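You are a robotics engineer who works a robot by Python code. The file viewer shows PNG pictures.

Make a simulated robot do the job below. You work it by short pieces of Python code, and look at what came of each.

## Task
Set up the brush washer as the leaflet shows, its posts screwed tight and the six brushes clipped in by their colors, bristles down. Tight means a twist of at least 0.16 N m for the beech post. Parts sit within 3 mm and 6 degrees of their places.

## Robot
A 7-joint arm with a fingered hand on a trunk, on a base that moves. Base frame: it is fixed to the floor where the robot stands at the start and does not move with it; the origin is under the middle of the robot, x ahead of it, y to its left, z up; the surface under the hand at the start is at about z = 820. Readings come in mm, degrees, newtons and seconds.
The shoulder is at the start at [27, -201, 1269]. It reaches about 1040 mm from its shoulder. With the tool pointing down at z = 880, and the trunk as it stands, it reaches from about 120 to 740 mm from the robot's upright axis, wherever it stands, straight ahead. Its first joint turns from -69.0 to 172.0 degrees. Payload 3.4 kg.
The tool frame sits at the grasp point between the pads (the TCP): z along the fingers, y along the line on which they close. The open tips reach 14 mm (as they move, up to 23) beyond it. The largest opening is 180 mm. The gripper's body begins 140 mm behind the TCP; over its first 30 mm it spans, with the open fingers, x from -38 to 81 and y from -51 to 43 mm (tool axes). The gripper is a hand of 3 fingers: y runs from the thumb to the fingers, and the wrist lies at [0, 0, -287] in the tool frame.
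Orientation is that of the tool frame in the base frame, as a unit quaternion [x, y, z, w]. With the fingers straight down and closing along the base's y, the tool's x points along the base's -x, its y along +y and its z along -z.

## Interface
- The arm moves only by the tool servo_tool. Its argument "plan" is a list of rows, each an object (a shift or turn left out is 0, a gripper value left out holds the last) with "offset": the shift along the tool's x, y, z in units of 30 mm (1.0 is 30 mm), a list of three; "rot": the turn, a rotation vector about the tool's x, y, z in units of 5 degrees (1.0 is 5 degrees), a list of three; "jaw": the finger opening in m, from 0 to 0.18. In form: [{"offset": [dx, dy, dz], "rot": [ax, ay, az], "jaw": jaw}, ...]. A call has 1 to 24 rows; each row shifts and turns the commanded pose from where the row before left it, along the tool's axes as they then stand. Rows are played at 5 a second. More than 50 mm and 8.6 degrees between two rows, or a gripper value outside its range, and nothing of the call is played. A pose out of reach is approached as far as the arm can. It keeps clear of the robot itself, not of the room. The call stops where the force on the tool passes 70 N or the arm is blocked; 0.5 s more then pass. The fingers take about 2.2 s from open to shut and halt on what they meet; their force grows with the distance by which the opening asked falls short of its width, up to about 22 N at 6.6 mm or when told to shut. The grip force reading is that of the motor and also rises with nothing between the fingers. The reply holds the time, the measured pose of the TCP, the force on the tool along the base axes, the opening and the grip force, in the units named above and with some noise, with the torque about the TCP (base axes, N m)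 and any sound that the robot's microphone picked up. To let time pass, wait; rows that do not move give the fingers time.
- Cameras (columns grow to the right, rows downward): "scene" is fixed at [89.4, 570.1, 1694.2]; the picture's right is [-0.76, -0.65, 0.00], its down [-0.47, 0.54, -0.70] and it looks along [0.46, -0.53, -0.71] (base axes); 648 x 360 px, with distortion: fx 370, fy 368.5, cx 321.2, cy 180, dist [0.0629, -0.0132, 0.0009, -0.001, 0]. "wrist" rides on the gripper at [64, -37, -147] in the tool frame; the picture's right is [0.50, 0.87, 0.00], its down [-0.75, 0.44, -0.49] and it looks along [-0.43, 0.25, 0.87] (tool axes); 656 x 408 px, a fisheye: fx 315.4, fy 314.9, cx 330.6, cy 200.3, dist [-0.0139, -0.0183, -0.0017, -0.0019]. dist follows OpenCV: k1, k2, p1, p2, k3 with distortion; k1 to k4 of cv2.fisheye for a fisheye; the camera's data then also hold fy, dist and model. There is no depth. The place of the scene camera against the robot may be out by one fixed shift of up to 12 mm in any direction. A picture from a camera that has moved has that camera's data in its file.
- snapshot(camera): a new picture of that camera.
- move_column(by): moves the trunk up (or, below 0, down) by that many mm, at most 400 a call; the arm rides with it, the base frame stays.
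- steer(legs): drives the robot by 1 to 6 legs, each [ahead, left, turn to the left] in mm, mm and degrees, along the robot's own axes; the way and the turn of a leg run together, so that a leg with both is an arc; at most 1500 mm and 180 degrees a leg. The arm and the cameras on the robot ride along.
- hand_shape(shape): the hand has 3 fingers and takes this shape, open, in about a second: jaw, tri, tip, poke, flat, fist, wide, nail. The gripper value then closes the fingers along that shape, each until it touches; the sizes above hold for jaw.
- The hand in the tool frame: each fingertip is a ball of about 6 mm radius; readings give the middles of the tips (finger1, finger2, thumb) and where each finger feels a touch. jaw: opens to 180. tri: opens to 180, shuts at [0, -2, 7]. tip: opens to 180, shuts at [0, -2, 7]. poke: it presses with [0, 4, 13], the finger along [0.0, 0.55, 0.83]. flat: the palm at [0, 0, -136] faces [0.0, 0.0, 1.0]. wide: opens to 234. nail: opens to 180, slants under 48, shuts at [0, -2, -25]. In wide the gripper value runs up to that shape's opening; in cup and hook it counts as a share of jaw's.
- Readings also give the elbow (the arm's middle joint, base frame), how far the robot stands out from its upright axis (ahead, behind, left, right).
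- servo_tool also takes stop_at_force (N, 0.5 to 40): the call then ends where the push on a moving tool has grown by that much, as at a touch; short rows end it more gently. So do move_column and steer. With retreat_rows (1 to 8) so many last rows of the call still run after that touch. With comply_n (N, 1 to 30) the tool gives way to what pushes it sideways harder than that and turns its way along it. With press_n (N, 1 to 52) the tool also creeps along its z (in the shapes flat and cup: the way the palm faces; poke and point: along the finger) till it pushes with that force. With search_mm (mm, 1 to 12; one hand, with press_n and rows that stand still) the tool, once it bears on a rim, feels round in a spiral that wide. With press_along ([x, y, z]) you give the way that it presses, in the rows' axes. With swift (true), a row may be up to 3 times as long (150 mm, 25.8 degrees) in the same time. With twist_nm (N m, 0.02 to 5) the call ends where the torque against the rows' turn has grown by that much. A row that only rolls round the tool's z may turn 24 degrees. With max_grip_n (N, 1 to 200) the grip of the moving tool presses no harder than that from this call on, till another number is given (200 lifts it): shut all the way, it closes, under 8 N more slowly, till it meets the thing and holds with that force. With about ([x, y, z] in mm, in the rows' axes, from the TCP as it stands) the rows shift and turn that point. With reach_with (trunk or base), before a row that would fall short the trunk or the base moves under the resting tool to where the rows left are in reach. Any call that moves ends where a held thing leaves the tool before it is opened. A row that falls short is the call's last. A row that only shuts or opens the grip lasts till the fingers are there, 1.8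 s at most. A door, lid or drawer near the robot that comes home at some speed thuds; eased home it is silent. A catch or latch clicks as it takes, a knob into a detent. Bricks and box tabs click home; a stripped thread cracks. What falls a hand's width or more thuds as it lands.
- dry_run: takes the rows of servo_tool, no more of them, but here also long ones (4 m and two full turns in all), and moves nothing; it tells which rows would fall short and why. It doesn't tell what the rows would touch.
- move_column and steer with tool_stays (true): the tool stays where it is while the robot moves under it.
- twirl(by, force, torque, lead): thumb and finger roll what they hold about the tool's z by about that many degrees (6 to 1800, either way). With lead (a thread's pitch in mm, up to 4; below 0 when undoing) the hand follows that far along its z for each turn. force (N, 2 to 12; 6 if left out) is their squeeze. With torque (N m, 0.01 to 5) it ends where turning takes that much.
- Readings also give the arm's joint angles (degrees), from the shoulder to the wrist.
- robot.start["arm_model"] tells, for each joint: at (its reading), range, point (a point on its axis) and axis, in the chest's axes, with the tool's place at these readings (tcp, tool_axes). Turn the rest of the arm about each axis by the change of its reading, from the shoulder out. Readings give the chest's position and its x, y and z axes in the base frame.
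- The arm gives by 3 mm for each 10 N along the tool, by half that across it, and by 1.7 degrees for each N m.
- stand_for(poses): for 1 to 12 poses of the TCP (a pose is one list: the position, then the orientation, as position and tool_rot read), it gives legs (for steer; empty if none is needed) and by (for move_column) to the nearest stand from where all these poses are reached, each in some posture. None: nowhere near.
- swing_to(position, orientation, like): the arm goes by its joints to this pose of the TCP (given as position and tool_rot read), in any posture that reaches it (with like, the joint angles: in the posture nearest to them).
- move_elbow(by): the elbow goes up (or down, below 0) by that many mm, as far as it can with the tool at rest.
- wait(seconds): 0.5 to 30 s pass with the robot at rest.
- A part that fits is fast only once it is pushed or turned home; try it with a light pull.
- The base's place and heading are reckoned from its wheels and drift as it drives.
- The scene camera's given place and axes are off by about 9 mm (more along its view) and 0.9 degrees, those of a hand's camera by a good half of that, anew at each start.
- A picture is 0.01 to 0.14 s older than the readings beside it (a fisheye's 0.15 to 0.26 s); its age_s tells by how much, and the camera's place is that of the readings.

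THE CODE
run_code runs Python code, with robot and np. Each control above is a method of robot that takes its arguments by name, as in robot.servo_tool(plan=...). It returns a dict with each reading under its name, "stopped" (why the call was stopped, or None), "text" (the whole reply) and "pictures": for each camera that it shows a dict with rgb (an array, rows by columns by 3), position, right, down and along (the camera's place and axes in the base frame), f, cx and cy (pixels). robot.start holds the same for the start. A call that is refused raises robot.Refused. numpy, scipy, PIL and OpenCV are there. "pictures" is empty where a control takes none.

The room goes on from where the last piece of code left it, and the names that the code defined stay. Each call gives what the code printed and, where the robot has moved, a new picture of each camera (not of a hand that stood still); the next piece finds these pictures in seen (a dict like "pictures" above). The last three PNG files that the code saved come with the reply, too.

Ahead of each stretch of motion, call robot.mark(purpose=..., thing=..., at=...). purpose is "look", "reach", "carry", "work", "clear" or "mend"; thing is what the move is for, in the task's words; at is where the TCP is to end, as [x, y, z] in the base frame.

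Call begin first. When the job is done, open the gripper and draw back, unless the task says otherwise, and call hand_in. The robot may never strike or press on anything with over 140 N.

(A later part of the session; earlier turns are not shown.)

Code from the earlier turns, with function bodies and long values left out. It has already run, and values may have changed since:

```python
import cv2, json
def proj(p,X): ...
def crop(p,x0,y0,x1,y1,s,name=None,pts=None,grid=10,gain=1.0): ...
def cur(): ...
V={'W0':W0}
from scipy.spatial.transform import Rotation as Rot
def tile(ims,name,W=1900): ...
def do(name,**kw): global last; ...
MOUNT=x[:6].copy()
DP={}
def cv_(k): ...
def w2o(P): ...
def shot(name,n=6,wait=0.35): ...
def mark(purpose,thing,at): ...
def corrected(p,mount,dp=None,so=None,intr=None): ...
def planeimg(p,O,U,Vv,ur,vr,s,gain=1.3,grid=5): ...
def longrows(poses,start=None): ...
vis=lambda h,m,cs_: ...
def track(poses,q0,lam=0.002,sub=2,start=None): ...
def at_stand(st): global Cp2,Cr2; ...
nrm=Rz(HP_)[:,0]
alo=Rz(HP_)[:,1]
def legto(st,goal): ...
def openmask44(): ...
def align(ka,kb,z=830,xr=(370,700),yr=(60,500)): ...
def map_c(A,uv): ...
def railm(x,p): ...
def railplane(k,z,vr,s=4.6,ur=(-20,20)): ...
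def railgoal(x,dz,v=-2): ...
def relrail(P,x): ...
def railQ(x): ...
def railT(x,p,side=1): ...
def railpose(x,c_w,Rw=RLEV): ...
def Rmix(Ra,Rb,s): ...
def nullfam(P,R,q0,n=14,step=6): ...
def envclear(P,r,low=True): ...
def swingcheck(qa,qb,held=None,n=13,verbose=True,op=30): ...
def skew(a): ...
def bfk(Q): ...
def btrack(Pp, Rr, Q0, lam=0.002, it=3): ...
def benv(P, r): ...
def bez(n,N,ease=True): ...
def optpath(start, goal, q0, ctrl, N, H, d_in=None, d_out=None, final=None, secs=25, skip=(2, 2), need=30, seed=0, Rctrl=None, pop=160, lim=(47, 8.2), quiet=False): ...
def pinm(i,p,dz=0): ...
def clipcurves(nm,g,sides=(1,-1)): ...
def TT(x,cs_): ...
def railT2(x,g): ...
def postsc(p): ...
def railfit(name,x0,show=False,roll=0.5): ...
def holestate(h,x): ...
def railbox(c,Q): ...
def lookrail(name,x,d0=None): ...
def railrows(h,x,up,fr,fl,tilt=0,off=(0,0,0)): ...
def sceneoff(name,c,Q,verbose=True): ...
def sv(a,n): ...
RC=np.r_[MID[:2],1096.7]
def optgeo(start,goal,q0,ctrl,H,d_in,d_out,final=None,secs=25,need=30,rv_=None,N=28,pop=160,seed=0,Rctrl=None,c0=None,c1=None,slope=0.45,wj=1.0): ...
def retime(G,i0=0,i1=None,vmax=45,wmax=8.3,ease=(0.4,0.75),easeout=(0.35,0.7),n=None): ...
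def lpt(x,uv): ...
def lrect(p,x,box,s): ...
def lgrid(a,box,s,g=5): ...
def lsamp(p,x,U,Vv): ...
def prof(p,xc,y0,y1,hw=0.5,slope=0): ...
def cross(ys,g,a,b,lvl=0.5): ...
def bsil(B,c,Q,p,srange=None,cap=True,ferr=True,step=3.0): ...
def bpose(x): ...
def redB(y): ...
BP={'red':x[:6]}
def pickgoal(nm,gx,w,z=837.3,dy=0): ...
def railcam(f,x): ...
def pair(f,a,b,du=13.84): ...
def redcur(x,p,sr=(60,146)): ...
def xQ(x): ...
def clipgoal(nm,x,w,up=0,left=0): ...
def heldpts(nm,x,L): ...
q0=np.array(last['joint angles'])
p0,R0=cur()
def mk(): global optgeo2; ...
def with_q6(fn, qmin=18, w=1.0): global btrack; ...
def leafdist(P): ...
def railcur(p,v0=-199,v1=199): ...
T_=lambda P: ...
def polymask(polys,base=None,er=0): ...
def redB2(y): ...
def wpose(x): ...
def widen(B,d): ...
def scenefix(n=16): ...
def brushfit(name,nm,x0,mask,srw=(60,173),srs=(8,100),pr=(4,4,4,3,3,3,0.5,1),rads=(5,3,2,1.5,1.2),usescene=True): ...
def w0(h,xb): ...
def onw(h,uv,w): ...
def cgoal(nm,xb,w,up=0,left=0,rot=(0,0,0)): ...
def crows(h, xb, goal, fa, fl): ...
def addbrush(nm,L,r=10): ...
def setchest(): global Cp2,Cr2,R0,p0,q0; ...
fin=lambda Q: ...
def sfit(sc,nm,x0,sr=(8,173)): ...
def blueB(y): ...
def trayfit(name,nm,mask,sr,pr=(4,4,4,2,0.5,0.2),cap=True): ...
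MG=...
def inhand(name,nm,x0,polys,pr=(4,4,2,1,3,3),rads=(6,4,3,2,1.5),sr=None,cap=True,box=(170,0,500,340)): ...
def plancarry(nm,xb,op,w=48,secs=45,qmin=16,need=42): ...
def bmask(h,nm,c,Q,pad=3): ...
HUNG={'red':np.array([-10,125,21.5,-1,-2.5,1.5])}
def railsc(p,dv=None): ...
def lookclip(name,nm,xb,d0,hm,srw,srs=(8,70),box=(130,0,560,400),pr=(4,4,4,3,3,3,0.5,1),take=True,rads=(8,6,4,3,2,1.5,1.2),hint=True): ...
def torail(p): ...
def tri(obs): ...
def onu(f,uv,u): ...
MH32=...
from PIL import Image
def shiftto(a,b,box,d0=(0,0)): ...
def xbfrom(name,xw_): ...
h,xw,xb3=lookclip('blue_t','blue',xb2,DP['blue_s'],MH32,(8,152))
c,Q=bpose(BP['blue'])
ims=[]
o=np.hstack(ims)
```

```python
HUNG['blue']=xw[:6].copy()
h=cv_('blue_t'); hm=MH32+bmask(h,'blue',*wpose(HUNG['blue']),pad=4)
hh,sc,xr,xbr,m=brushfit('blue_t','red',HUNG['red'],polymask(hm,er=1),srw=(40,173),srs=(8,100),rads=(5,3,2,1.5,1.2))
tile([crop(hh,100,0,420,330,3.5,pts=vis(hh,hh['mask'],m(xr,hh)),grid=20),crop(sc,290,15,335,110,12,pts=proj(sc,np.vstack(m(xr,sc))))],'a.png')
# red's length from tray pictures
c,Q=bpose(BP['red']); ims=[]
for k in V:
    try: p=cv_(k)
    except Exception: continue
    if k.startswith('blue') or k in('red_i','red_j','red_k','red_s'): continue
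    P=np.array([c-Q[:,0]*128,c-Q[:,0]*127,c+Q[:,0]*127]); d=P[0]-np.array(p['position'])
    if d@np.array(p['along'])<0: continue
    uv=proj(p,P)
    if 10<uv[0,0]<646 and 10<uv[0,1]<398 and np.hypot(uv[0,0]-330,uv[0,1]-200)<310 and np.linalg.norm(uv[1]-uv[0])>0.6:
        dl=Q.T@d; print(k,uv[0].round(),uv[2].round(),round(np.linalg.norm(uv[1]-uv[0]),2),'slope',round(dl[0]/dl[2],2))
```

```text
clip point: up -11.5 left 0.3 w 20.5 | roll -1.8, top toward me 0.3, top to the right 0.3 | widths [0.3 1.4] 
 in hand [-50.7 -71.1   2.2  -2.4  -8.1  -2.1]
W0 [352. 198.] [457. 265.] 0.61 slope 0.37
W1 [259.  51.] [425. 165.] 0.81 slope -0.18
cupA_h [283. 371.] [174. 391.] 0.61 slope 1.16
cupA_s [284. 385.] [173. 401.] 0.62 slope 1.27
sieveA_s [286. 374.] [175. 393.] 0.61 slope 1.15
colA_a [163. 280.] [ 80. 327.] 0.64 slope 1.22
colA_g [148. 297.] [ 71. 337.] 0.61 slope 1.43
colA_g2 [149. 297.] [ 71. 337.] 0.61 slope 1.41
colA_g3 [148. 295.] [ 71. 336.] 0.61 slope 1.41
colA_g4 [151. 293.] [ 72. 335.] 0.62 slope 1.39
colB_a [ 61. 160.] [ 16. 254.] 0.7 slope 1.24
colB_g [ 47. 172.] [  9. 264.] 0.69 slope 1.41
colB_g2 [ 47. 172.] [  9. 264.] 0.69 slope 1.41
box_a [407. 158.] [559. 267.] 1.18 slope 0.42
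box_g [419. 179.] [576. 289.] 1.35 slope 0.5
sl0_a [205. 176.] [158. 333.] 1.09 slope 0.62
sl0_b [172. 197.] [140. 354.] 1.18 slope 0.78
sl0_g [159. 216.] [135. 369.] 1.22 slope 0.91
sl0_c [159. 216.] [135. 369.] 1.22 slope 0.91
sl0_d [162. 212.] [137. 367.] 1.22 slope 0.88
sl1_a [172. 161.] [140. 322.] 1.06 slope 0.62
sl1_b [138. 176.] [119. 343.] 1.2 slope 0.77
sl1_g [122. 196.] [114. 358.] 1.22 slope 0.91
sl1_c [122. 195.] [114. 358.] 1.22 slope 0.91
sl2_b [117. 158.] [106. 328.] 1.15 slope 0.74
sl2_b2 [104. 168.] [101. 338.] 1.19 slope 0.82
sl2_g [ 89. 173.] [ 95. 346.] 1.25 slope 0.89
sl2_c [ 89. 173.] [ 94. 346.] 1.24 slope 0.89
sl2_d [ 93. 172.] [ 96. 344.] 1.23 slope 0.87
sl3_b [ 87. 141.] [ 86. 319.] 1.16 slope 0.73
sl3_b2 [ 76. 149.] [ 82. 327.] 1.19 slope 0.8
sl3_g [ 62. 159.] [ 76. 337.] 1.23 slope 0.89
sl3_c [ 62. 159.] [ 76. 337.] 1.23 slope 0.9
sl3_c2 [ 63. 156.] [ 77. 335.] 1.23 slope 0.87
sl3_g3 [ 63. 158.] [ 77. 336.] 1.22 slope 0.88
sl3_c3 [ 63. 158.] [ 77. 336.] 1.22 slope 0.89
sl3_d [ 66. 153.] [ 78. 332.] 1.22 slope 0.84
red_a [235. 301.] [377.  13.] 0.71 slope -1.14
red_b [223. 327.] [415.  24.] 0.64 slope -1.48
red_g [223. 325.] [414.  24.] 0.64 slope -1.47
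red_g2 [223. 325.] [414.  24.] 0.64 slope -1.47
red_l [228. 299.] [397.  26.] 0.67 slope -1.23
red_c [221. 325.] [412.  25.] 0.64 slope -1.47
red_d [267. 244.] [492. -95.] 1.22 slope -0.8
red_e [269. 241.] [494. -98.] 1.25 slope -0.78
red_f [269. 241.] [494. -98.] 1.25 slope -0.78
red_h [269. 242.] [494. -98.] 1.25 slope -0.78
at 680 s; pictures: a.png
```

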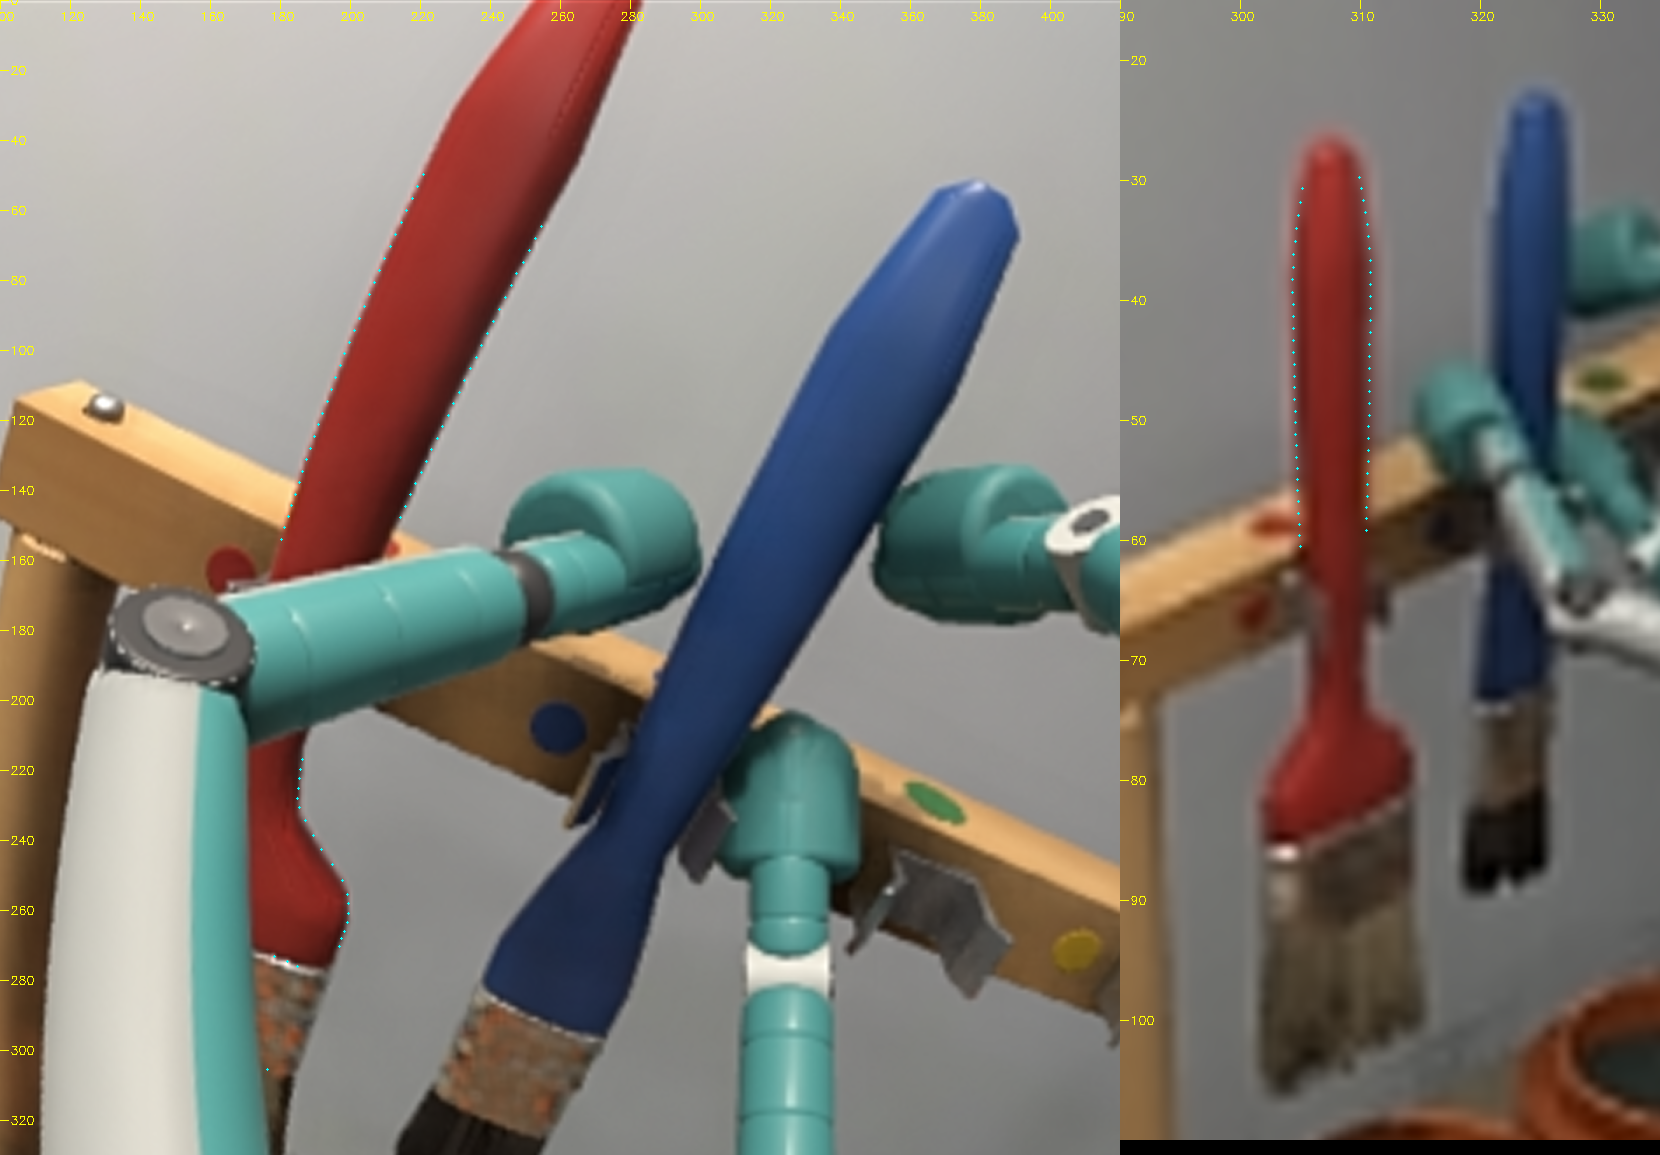

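```python
HUNG['red']=xr[:6].copy()
setchest(); h=cv_('blue_t'); t,R=h['T']
cr,Qr=wpose(np.r_[xr[:3],0,0,0]); XG=np.array([-41,-5.3,6.0]); tg=cr-Qr@XG; pre=tg-nrm*28
print('TCP w now',-(t-RC)@nrm,'goal up/w',tg[2]-RC[2],-(tg-RC)@nrm)
rv=Rot.from_matrix(R.T@Qr).as_rotvec(); print('turn',np.degrees(rv).round(1))
back=np.cumsum([3,7,10,9,5]); ps=[(t-nrm*b+[0,0,b*0.06],R) for b in back]
e=ps[-1][0]; d=pre-e
for s,bk in zip(np.cumsum([.06,.2,.3,.25,.14,.05]),[2.5,4.5,5,3.5,1.3,0]): ps.append((e+d*s-nrm*bk,R@Rot.from_rotvec(rv*s).as_matrix()))
rows=longrows(ps,(t,R)); rows[7]['jaw']=0.033
po=[]; p_,R_=p0.copy(),R0.copy()
for r_ in rows: p_=p_+R_@np.array(r_['offset'])*30; R_=R_@Rot.from_rotvec(np.radians(np.array(r_['rot'])*5)).as_matrix(); po.append((p_,R_))
Q_,e_=track(po,q0); print(Q_[[0,5,-1]].round(0),e_); print(robot.dry_run(plan=rows)['text'][:80]); print([(round(-(p-RC)@nrm,1),round((p-RC)@alo,1),round(p[2]-RC[2],1)) for p,_ in ps])
```

```text
TCP w now 29.229705476128032 goal up/w 29.472944637805995 26.50484112522466
turn [-0.5 -8.5 -2.3]
[[  10.   38.    9.  102. -145.   16.  -84.]
 [   4.   38.   13.  107. -144.   16.  -84.]
 [  11.   28.   12.  115. -154.   37.  -85.]] 0.0013930693560391292
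every row is in reach
fingertips at the last pose, as now bent (base frame): [[7
[(np.float64(32.2), np.float64(52.2), np.float64(35.6)), (np.float64(39.2), np.float64(52.2), np.float64(36.0)), (np.float64(49.2), np.float64(52.2), np.float64(36.6)), (np.float64(58.2), np.float64(52.2), np.float64(37.2)), (np.float64(63.2), np.float64(52.2), np.float64(37.5)), (np.float64(65.2), np.float64(56.2), np.float64(37.0)), (np.float64(65.5), np.float64(69.8), np.float64(35.4)), (np.float64(63.3), np.float64(90.1), np.float64(33.0)), (np.float64(59.7), np.float64(107.1), np.float64(31.0)), (np.float64(56.2), np.float64(116.6), np.float64(29.9)), (np.float64(54.5), np.float64(120.0), np.float64(29.5))]
at 680 s; pictures: scene, wrist
```

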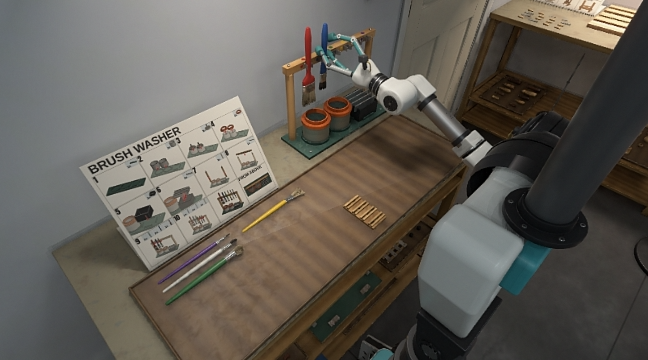

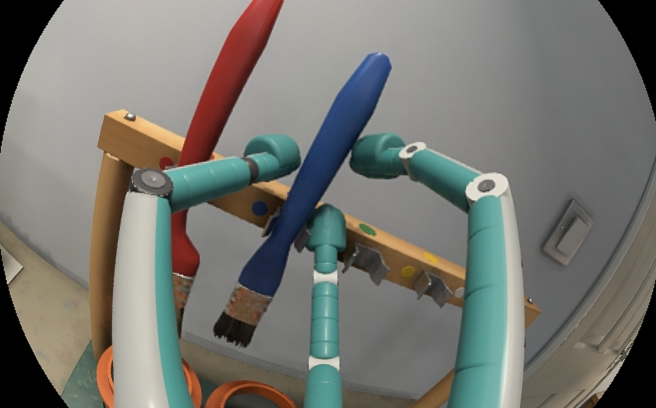

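```python
back=np.cumsum([2,6,10,10,6]); rise=[2.5,4,4.5,4.5,4]; ps=[(t-nrm*b+[0,0,z],R) for b,z in zip(back,rise)]
e=ps[-1][0]; d=pre-e
for s,bk in zip(np.cumsum([.06,.2,.3,.25,.14,.05]),[2.5,4.5,5,3.5,1.3,0]): ps.append((e+d*s-nrm*bk,R@Rot.from_rotvec(rv*s).as_matrix()))
rows=longrows(ps,(t,R)); rows[0]['jaw']=0.038; rows[7]['jaw']=0.033
mark('mend','red brush',w2o(pre))
r=do('servo_tool',plan=rows)
xbp=xbfrom('blue_t',HUNG['red'])
shot('red_t',10,wait=0.4); DP['red_t']=DP['blue_t'].copy(); xbp=xbfrom('red_t',HUNG['red']); print(xbp.round(1))
h,xr,xbr=lookclip('red_t','red',xbp,DP['blue_t'],MH32,(30,173),take=False)
```

```text
t 683.2 stopped: None | pos [761.4, -210.0, 1126.6] z [ 0.995 -0.096 -0.004] y [-0.096 -0.995  0.003] F [-0.2, -1.1, -0.1] T [0.02, -0.02, -0.03] open 33.4 gf 0.1
   q [10.9, 27.5, 11.5, 115.6, -155.0, 37.6, -85.4] tips [[20.1, 11.8, 6.6], [-19.1, 11.5, 6.7], [0.0, -23.0, 7.2]]
    {"joints allow a turn about the tool's z of": [320.0, -110.0]}
[-40.1  -3.7  31.2  -1.8   0.5   0.6]
red_t pose corr [-1.11 -3.1  -3.75 -0.1  -0.66 -0.34]
scene shift [ 0.49 -1.35]
clip point: up -11.7 left -0.2 w 21.0 | roll -0.4, top toward me -0.4, top to the right 0.4 | widths [0.1 1.5] 
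 in hand [-39.3  -5.2  31.7  -0.2  -0.9   0.6]
at 683 s; pictures: scene, wrist, a.png
```

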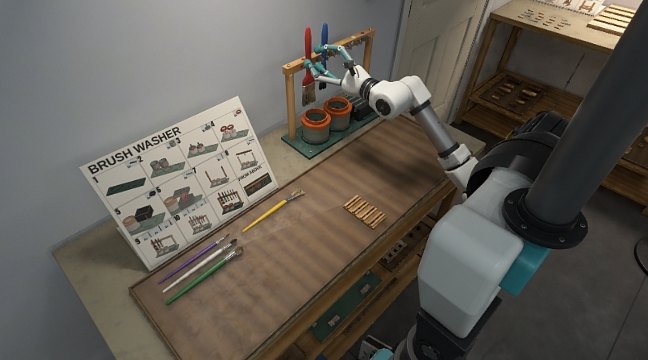

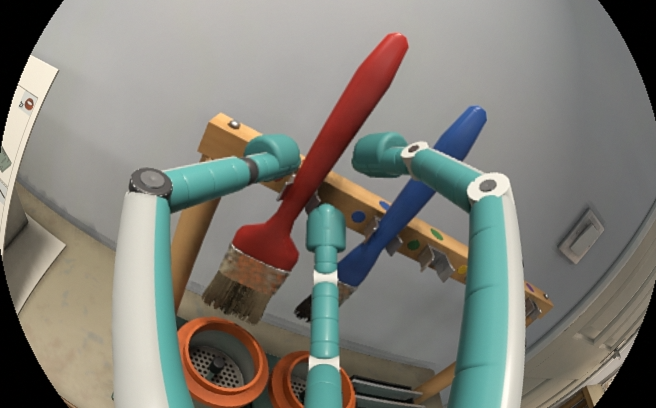

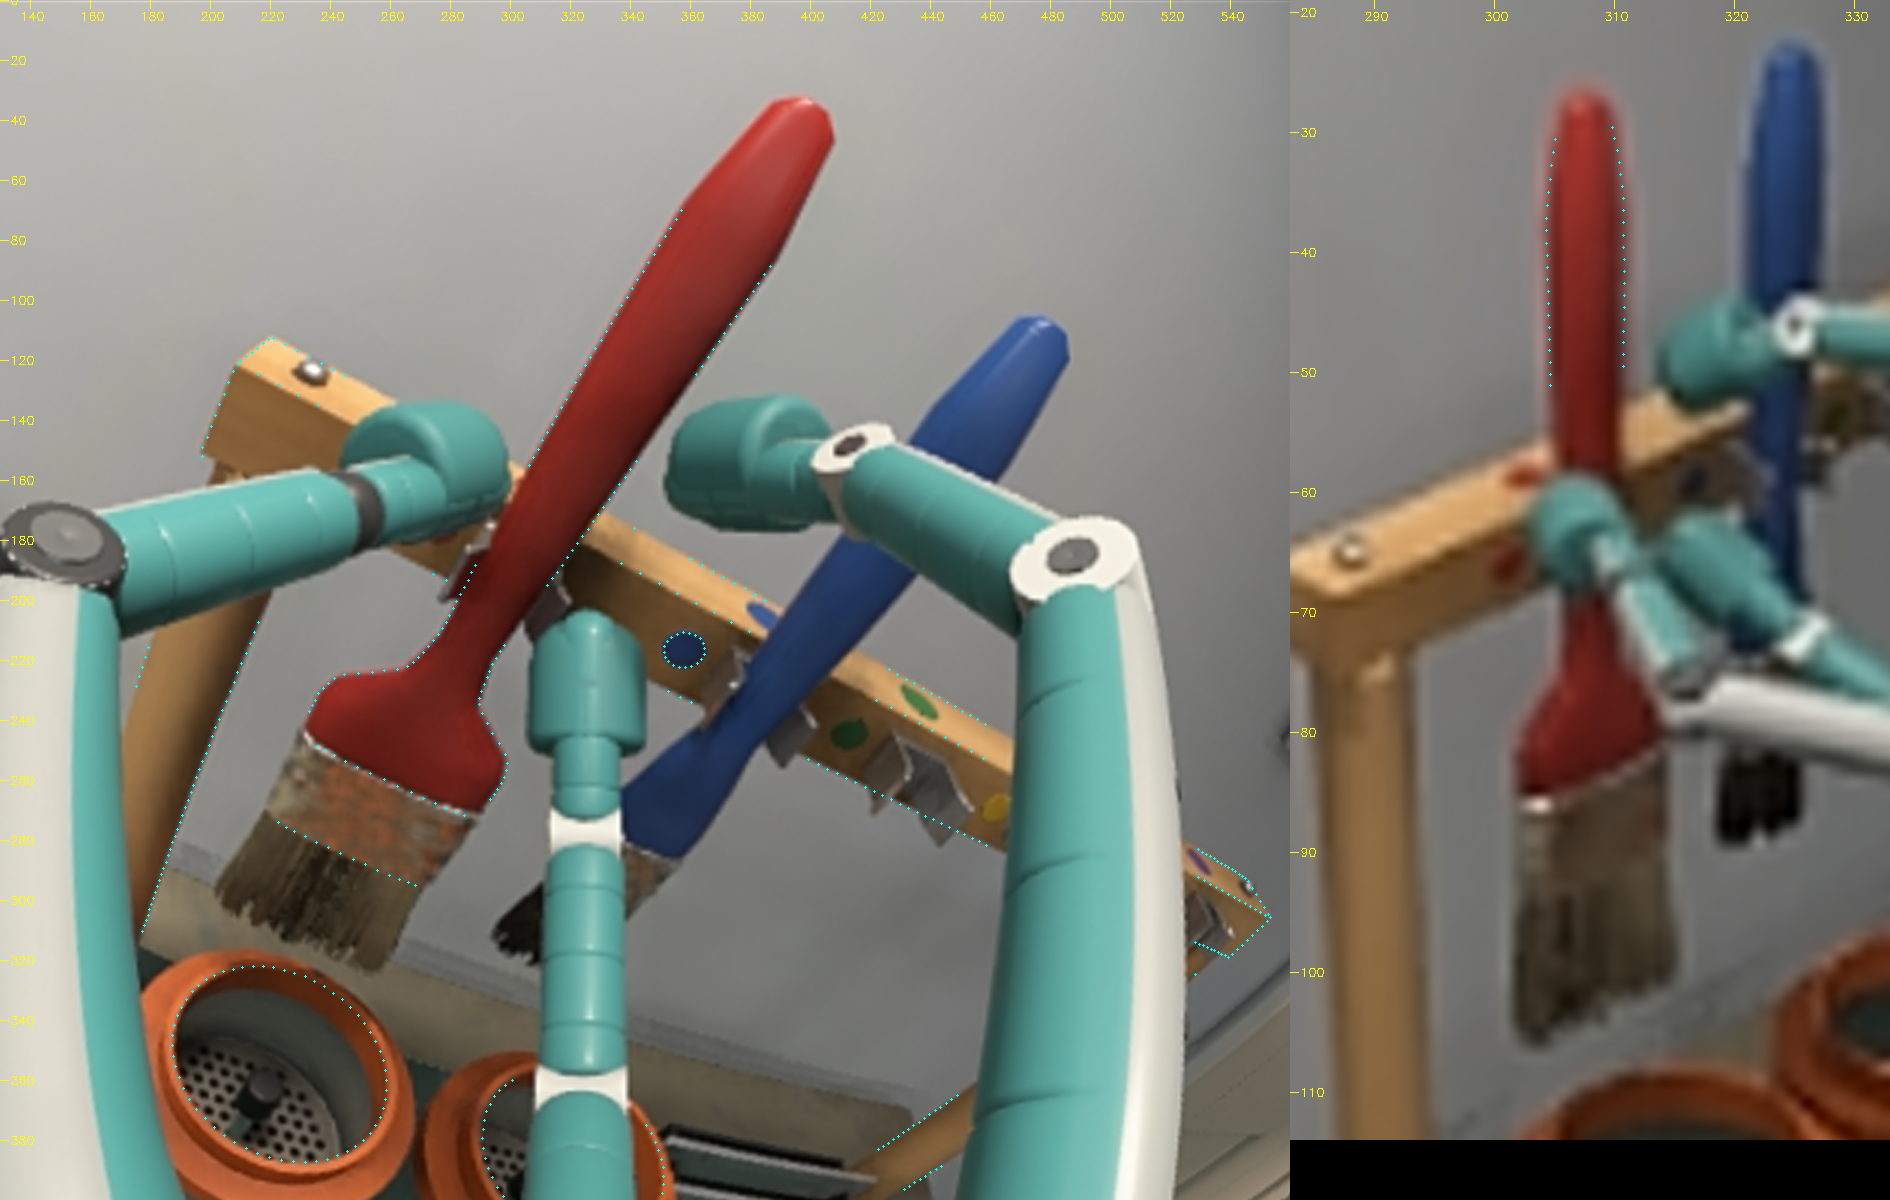

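```python
HUNG['red']=xr[:6].copy(); setchest(); t,R=h['T']
cr,Qr=wpose(np.r_[xr[:3],0,0,0]); XG=np.array([-41.3,-5.3,6.0]); tg=cr-Qr@XG; d=tg-t; da=nrm*(d@nrm); rv=Rot.from_matrix(R.T@Qr).as_rotvec(); print(d.round(1),np.degrees(rv).round(1))
ps=[]
for a,b,z in zip([.12,.45,.75,.93,1,1,1],[.6,1,1,1,1,1,1],[3,5,5,5,4.5,2,0]): ps.append((t+da*a+(d-da)*b+[0,0,z],R@Rot.from_rotvec(rv*b).as_matrix()))
rows=longrows(ps,(t,R)); rows[4]['jaw']=0.029
mark('mend','red brush',w2o(tg))
r=do('servo_tool',plan=rows+[{}],stop_at_force=2.5,max_grip_n=6.5)
shot('red_u',10,wait=0.4); DP['red_u']=DP['red_t'].copy()
h,xr,xbr=lookclip('red_u','red',xbfrom('red_u',HUNG['red']),DP['red_t'],MH32,(30,173),take=False)
```

```text
[25.9 -3.   2.3] [ 0.2 -0.5  0.2]
t 686.2 stopped: stopped in row 8: the force on the tool changed by as much as was asked; the commanded pose now lies on the row's line, as far along as the tool got | pos [785.7, -212.7, 1127.6] z [ 0.996 -0.086 -0.007] y [-0.086 -0.996  0.002] F [-2.9, 0.4, 0.9] T [0.01, 0.03, -0.03] open 30.2 gf 0.1
   q [14.9, 28.2, 9.0, 110.9, -154.4, 36.6, -85.9] tips [[18.9, 11.2, 6.7], [-19.1, 11.5, 6.7], [0.6, -19.9, 7.8]]
    {'touch': [[18.9, 4.9, 5.9], [-19.2, 10.6, 11.9], None], "joints allow a turn about the tool's z of": [330.0, -110.0], 'stopped in row 8': "the force on the tool changed by as much as was asked; the commanded pose now lies on the row's line, as far along as the tool got"}
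red_u pose corr [ 0.19 -2.   -1.89 -0.11 -0.13 -0.15]
scene shift [ 0.35 -1.54]
clip point: up -11.6 left -0.6 w 20.7 | roll -0.2, top toward me 0.2, top to the right -0.4 | widths [0.2 1.4] 
 in hand [-42.1  -3.5   6.2  -0.6   0.4  -0.1]
at 686 s; pictures: scene, wrist, a.png
```

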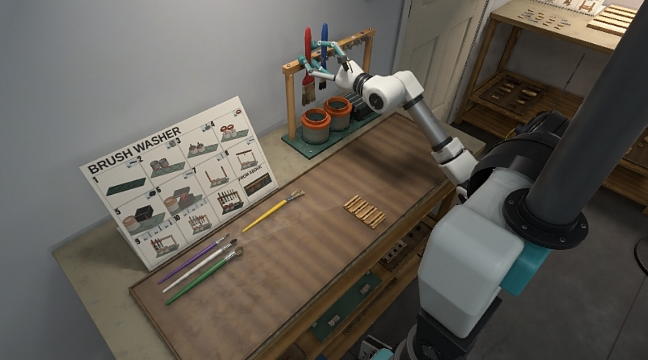

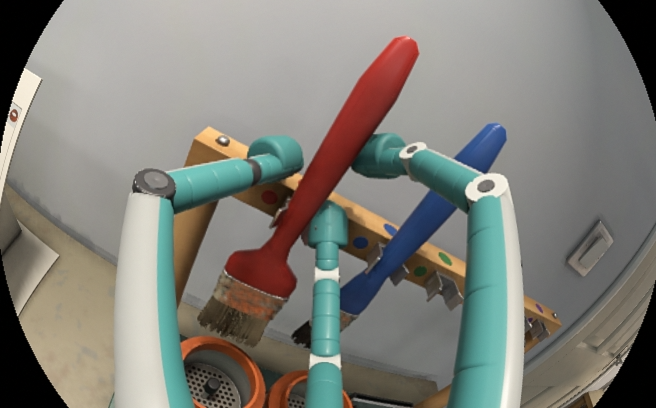

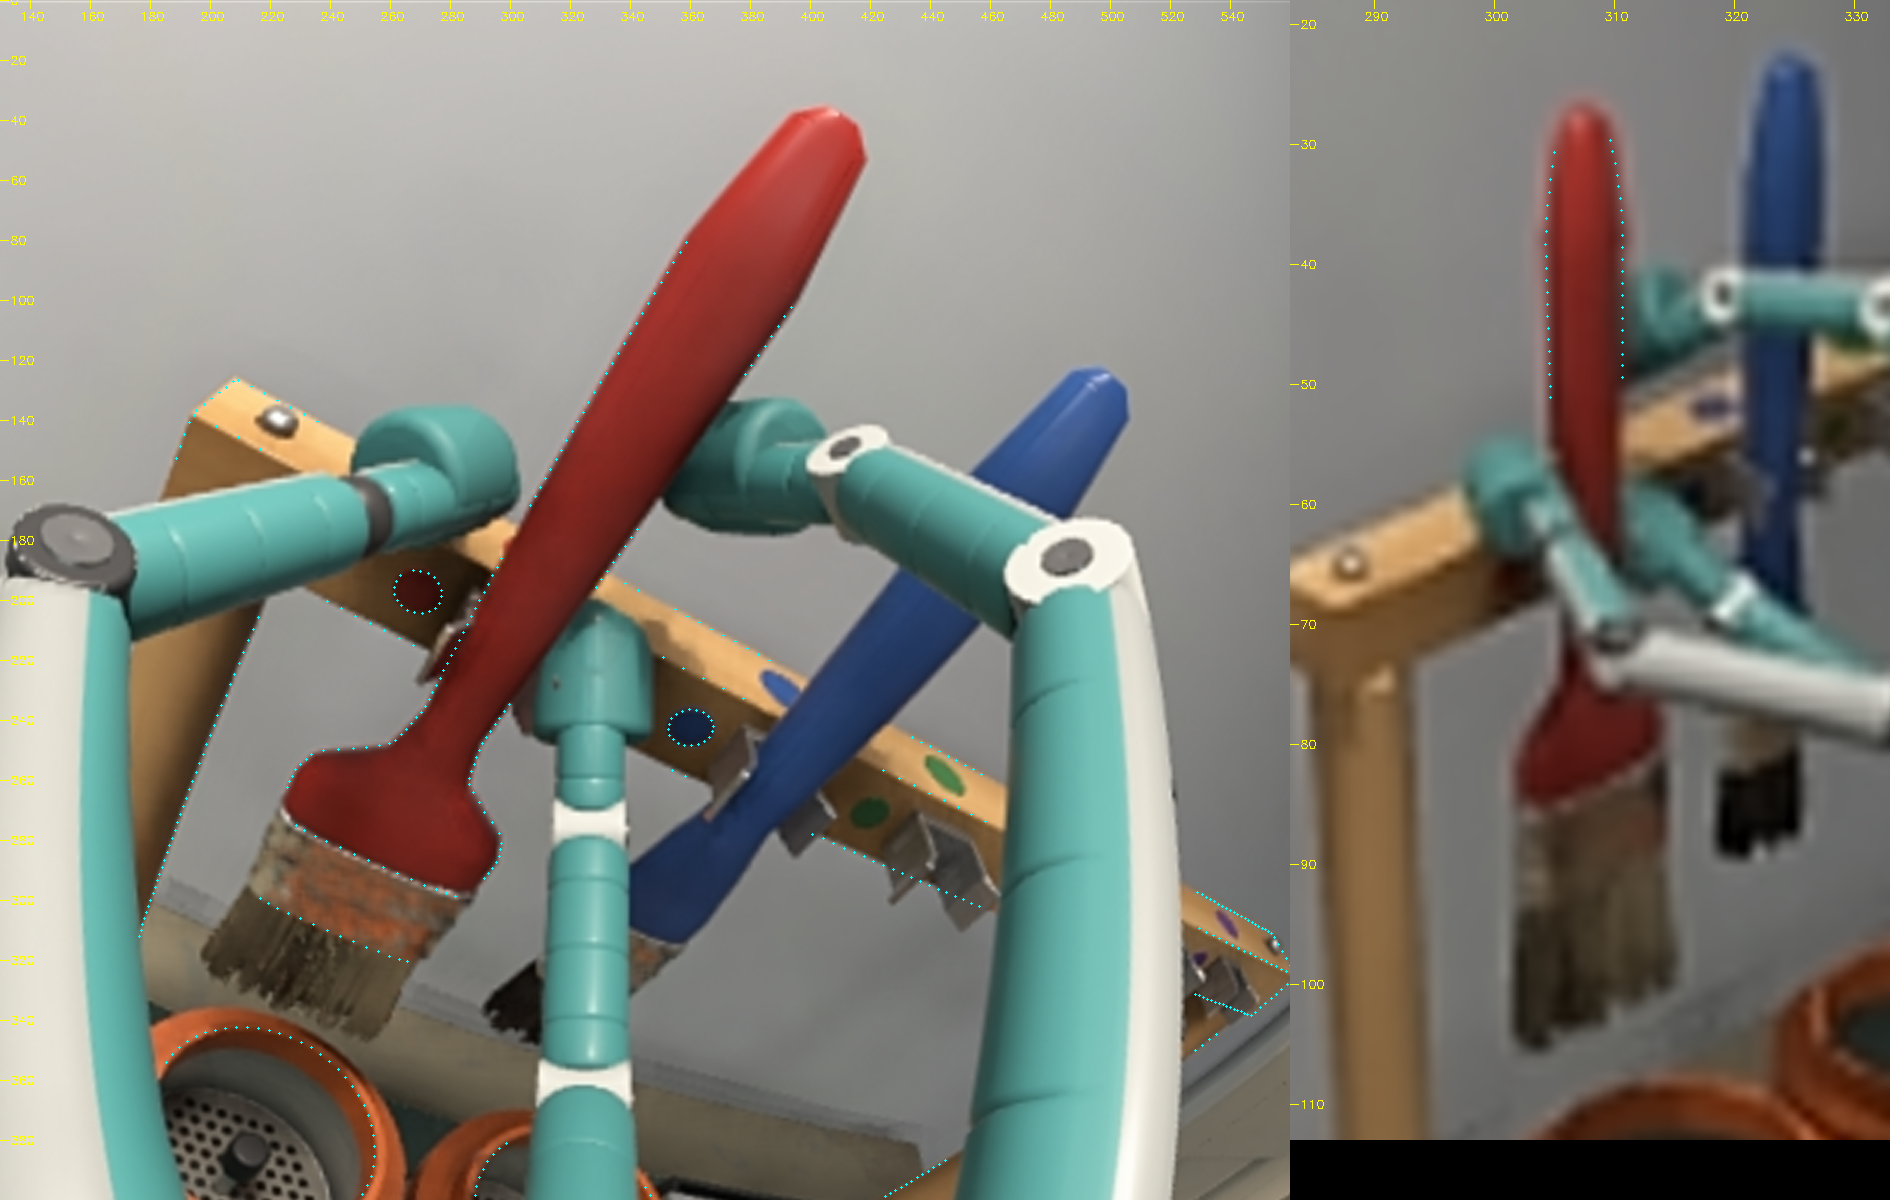

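```python
mark('mend','red brush',cur()[0])
r=do('servo_tool',plan=[{'offset':[0,1.4/30,-1.2/30]},{'jaw':0.024},{},{'jaw':0.0185},{},{}],max_grip_n=7.5)
h,xr,xbr=lookclip('red_v','red',xbr+[0,-1.4,1.2,0,0,0],DP['red_u'],MG,(30,173))
```

```text
t 687.8 stopped: None | pos [785.1, -214.3, 1129.5] z [ 0.997 -0.081 -0.007] y [-0.081 -0.997  0.002] F [0.4, -1.1, 0.2] T [-0.01, 0.01, 0.02] open 21.7 gf 7.9
   q [14.8, 28.5, 9.2, 111.0, -154.1, 36.6, -85.9] tips [[9.4, 8.3, 6.5], [-10.3, 6.7, 4.8], [0.4, -17.8, 7.0]]
    {'mean force': [0.13, -0.01, 0.08], 'touch': [[9.8, 3.6, 5.7], [-9.0, 2.5, 4.4], [0.3, -13.9, 7.7]], "joints allow a turn about the tool's z of": [330.0, -110.0]}
red_v pose corr [ 0.09 -2.41 -1.51 -0.09 -0.01 -0.2 ]
scene shift [ 0.47 -1.59]
clip point: up -12.2 left -0.6 w 20.4 | roll 0.0, top toward me 0.4, top to the right 0.1 | widths [0.2 1.7] 
 in hand [-42.5  -5.2   7.1  -0.4   0.7   0.3]
at 688 s; pictures: scene, wrist, a.png
```

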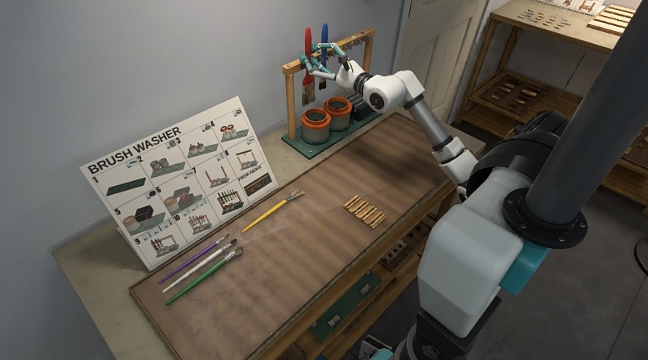

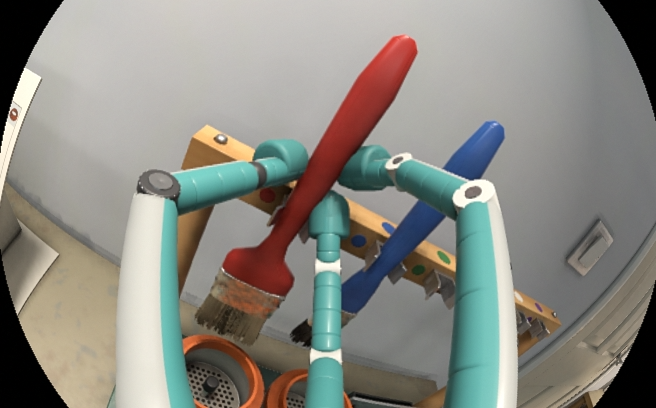

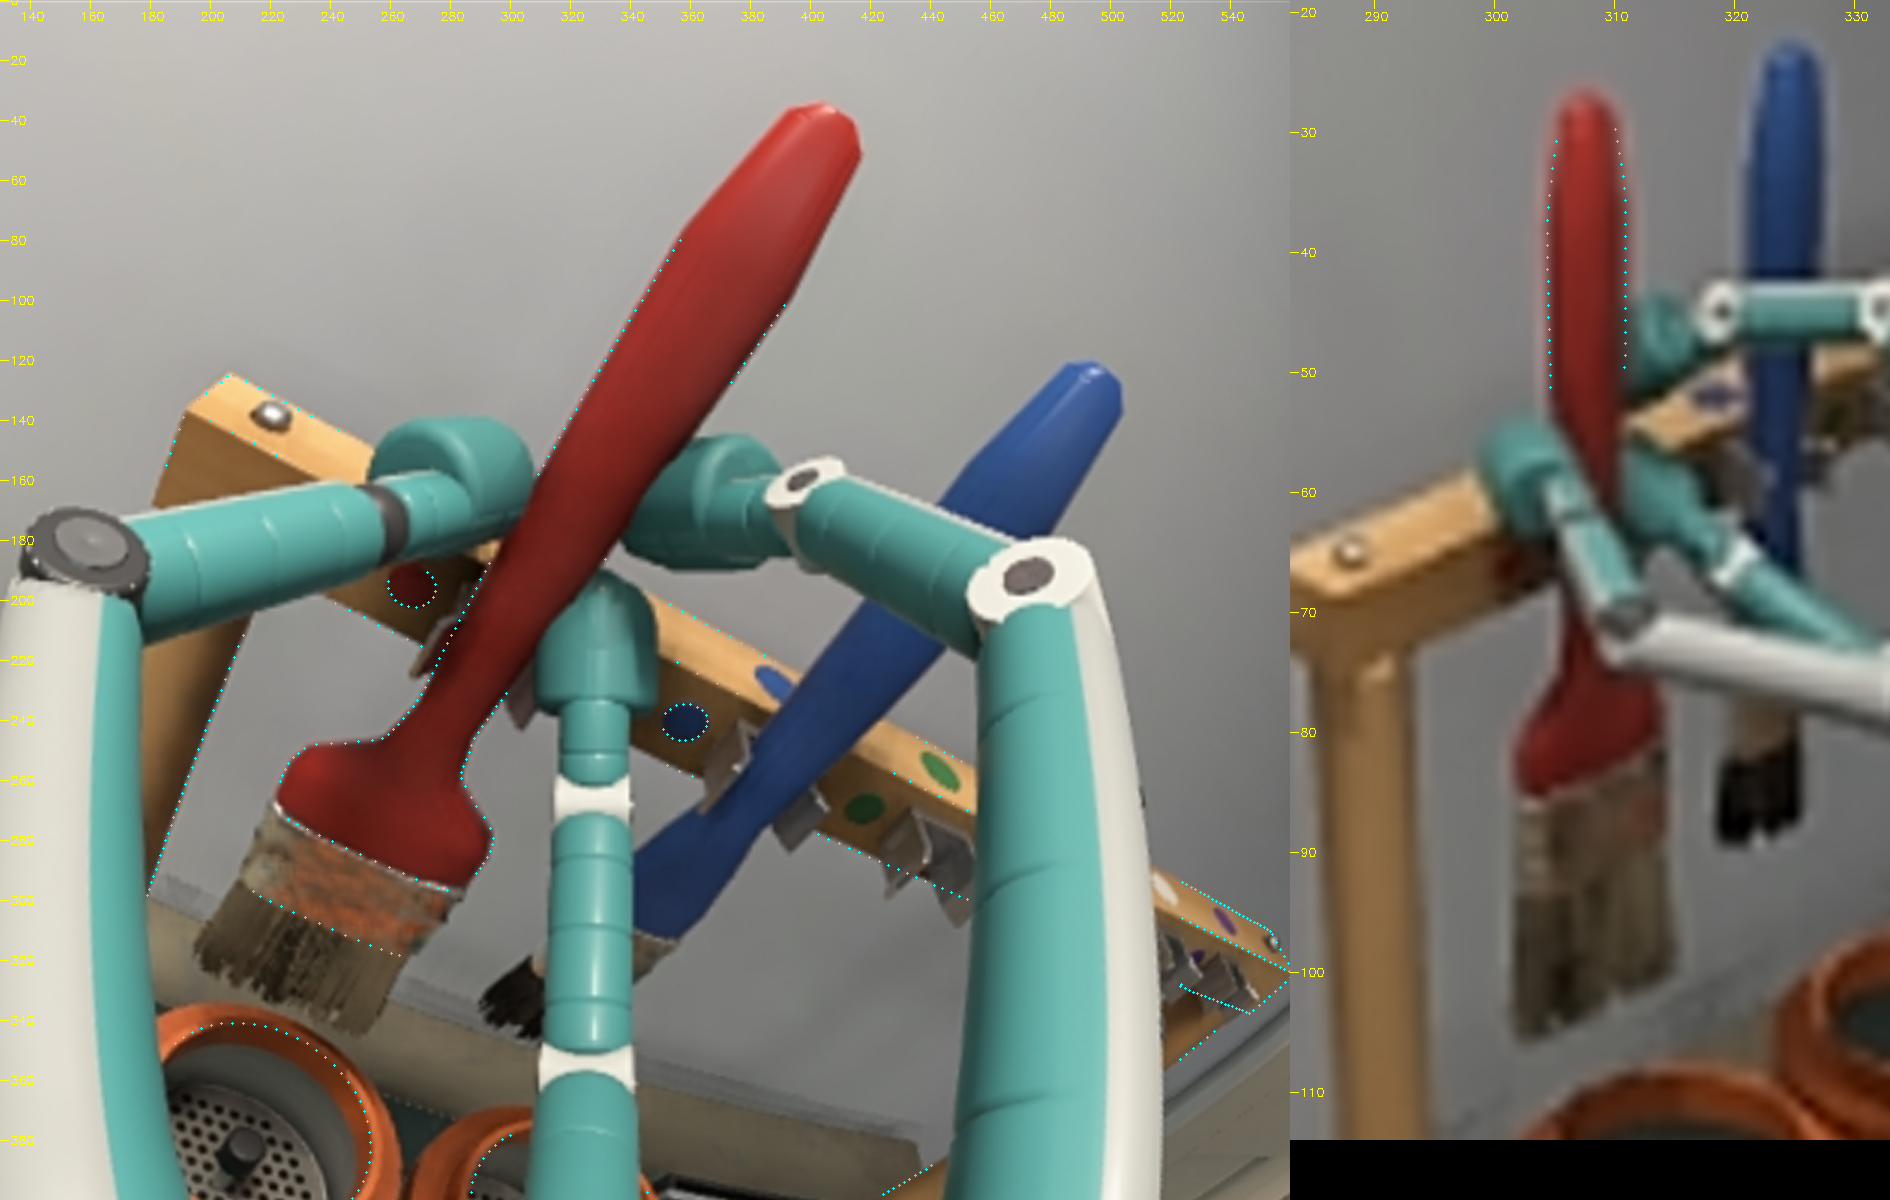

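```python
goal=cgoal('red',xbr,28.5,up=1.2,left=-0.2,rot=(0,2,0))
rows=crows(h,xbr,goal,[0.03,0.12,0.35,0.35,0.15],[0.12,0.28,0.28,0.2,0.12])
mark('mend','red brush',w2o(goal[0]))
r=do('servo_tool',plan=rows+[{},{}],stop_at_force=2.5)
h,xr,xbr=lookclip('red_w','red',xbr,DP['red_v'],MG,(30,173))
```

```text
advance -8.1 left 0.4 up 13.4 turn [-0.   1.6 -0.1]
t 689.1 stopped: stopped in row 4: the force on the tool changed by as much as was asked; the commanded pose now lies on the row's line, as far along as the tool got | pos [783.5, -215.2, 1133.4] z [ 0.996 -0.086  0.01 ] y [-0.086 -0.996  0.001] F [0.2, -0.2, -1.9] T [-0.01, -0.02, -0.03] open 21.9 gf 7.3
   q [14.5, 28.6, 9.4, 111.2, -154.0, 35.7, -85.9] tips [[9.4, 6.1, 4.9], [-10.4, 6.0, 4.7], [-0.5, -19.3, 6.9]]
    {'touch': [[10.2, 1.8, 5.8], [-9.6, 1.7, 6.5], [0.0, -15.6, 6.2]], "joints allow a turn about the tool's z of": [330.0, -110.0], 'stopped in row 4': "the force on the tool changed by as much as was asked; the commanded pose now lies on the row's line, as far along as the tool got"}
red_w pose corr [-1.31 -2.78 -1.65 -0.25  0.15 -0.19]
scene shift [ 0.48 -1.31]
clip point: up -6.4 left -0.7 w 22.6 | roll -1.8, top toward me 1.1, top to the right -1.4 | widths [0.1 1.8] 
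 in hand [-41.8  -5.8   6.6  -2.2   0.6  -1.1]
at 689 s; pictures: scene, wrist, a.png
```

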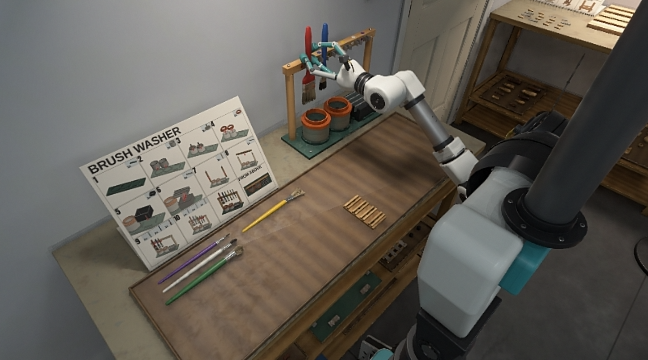

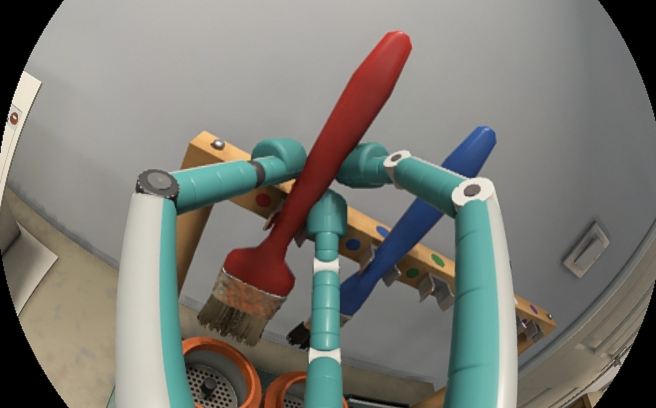

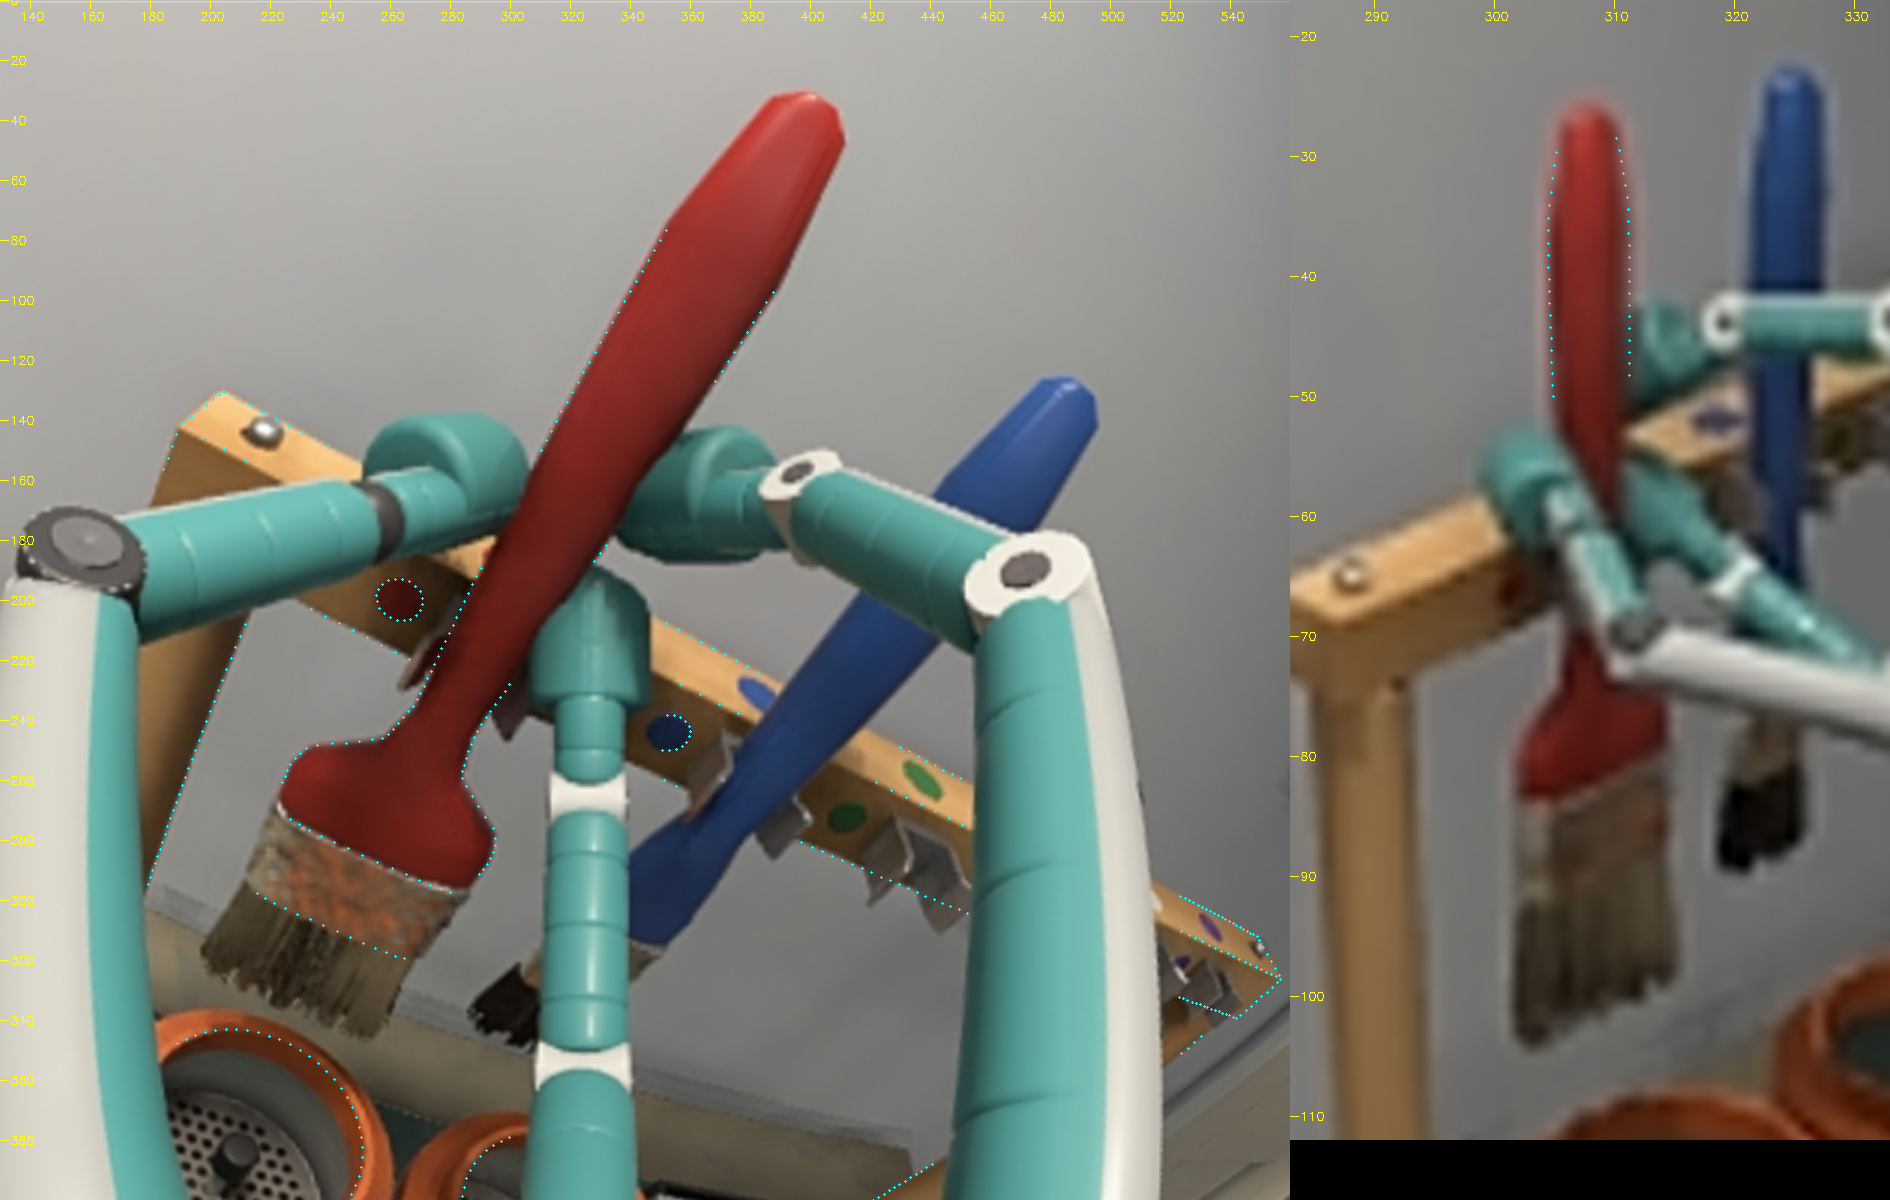

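```python
def railmoved(k,ref='blue_t'):
    a=V[ref]['sc']['rgb']; b=V[k]['sc']['rgb']
    print('rail L',shiftto(a,b,(280,58,297,74))[0].round(2),'rail R',shiftto(a,b,(362,26,379,40))[0].round(2),'blue top',shiftto(a,b,(318,19,331,34))[0].round(2))
railmoved('red_v'); railmoved('red_w')
xb_=xbr.copy(); xb_[1]=-5.0; xb_[5]=0.0; xb_[3]=-0.6
goal=cgoal('red',xb_,28.5,up=1.2,left=0.2,rot=(0,2,0))
rows=crows(h,xb_,goal,[0.0,0.2,0.35,0.3,0.15],[0.1,0.25,0.3,0.23,0.12])
t,R=h['T']; dl=(goal[0]-t)@alo; print('left shift',dl)
# bring the sideways part forward into the first row
for i,f in enumerate([0.1,0.25,0.3,0.23,0.12]): rows[i]['offset'][1]+=-dl*((1 if i==0 else 0)-f)/30
print([np.round(np.array(r_['offset'])*30,1) for r_ in rows])
```

```text
rail L [-0.03 -0.  ] rail R [-0.01 -0.01] blue top [ 0.   -0.03]
rail L [0.11 0.09] rail R [0.02 0.01] blue top [0.15 0.07]
advance -5.9 left 1.7 up 7.6 turn [0.2 1.  0.3]
left shift 1.442362469895015
[array([ 0.7, -1.4, -0.1]), array([ 1.9, -0. , -1.3]), array([ 2.3, -0. , -2.2]), array([ 1.7, -0. , -1.9]), array([ 0.9, -0. , -0.9])]
at 689 s; pictures: none, as the robot has not moved
```

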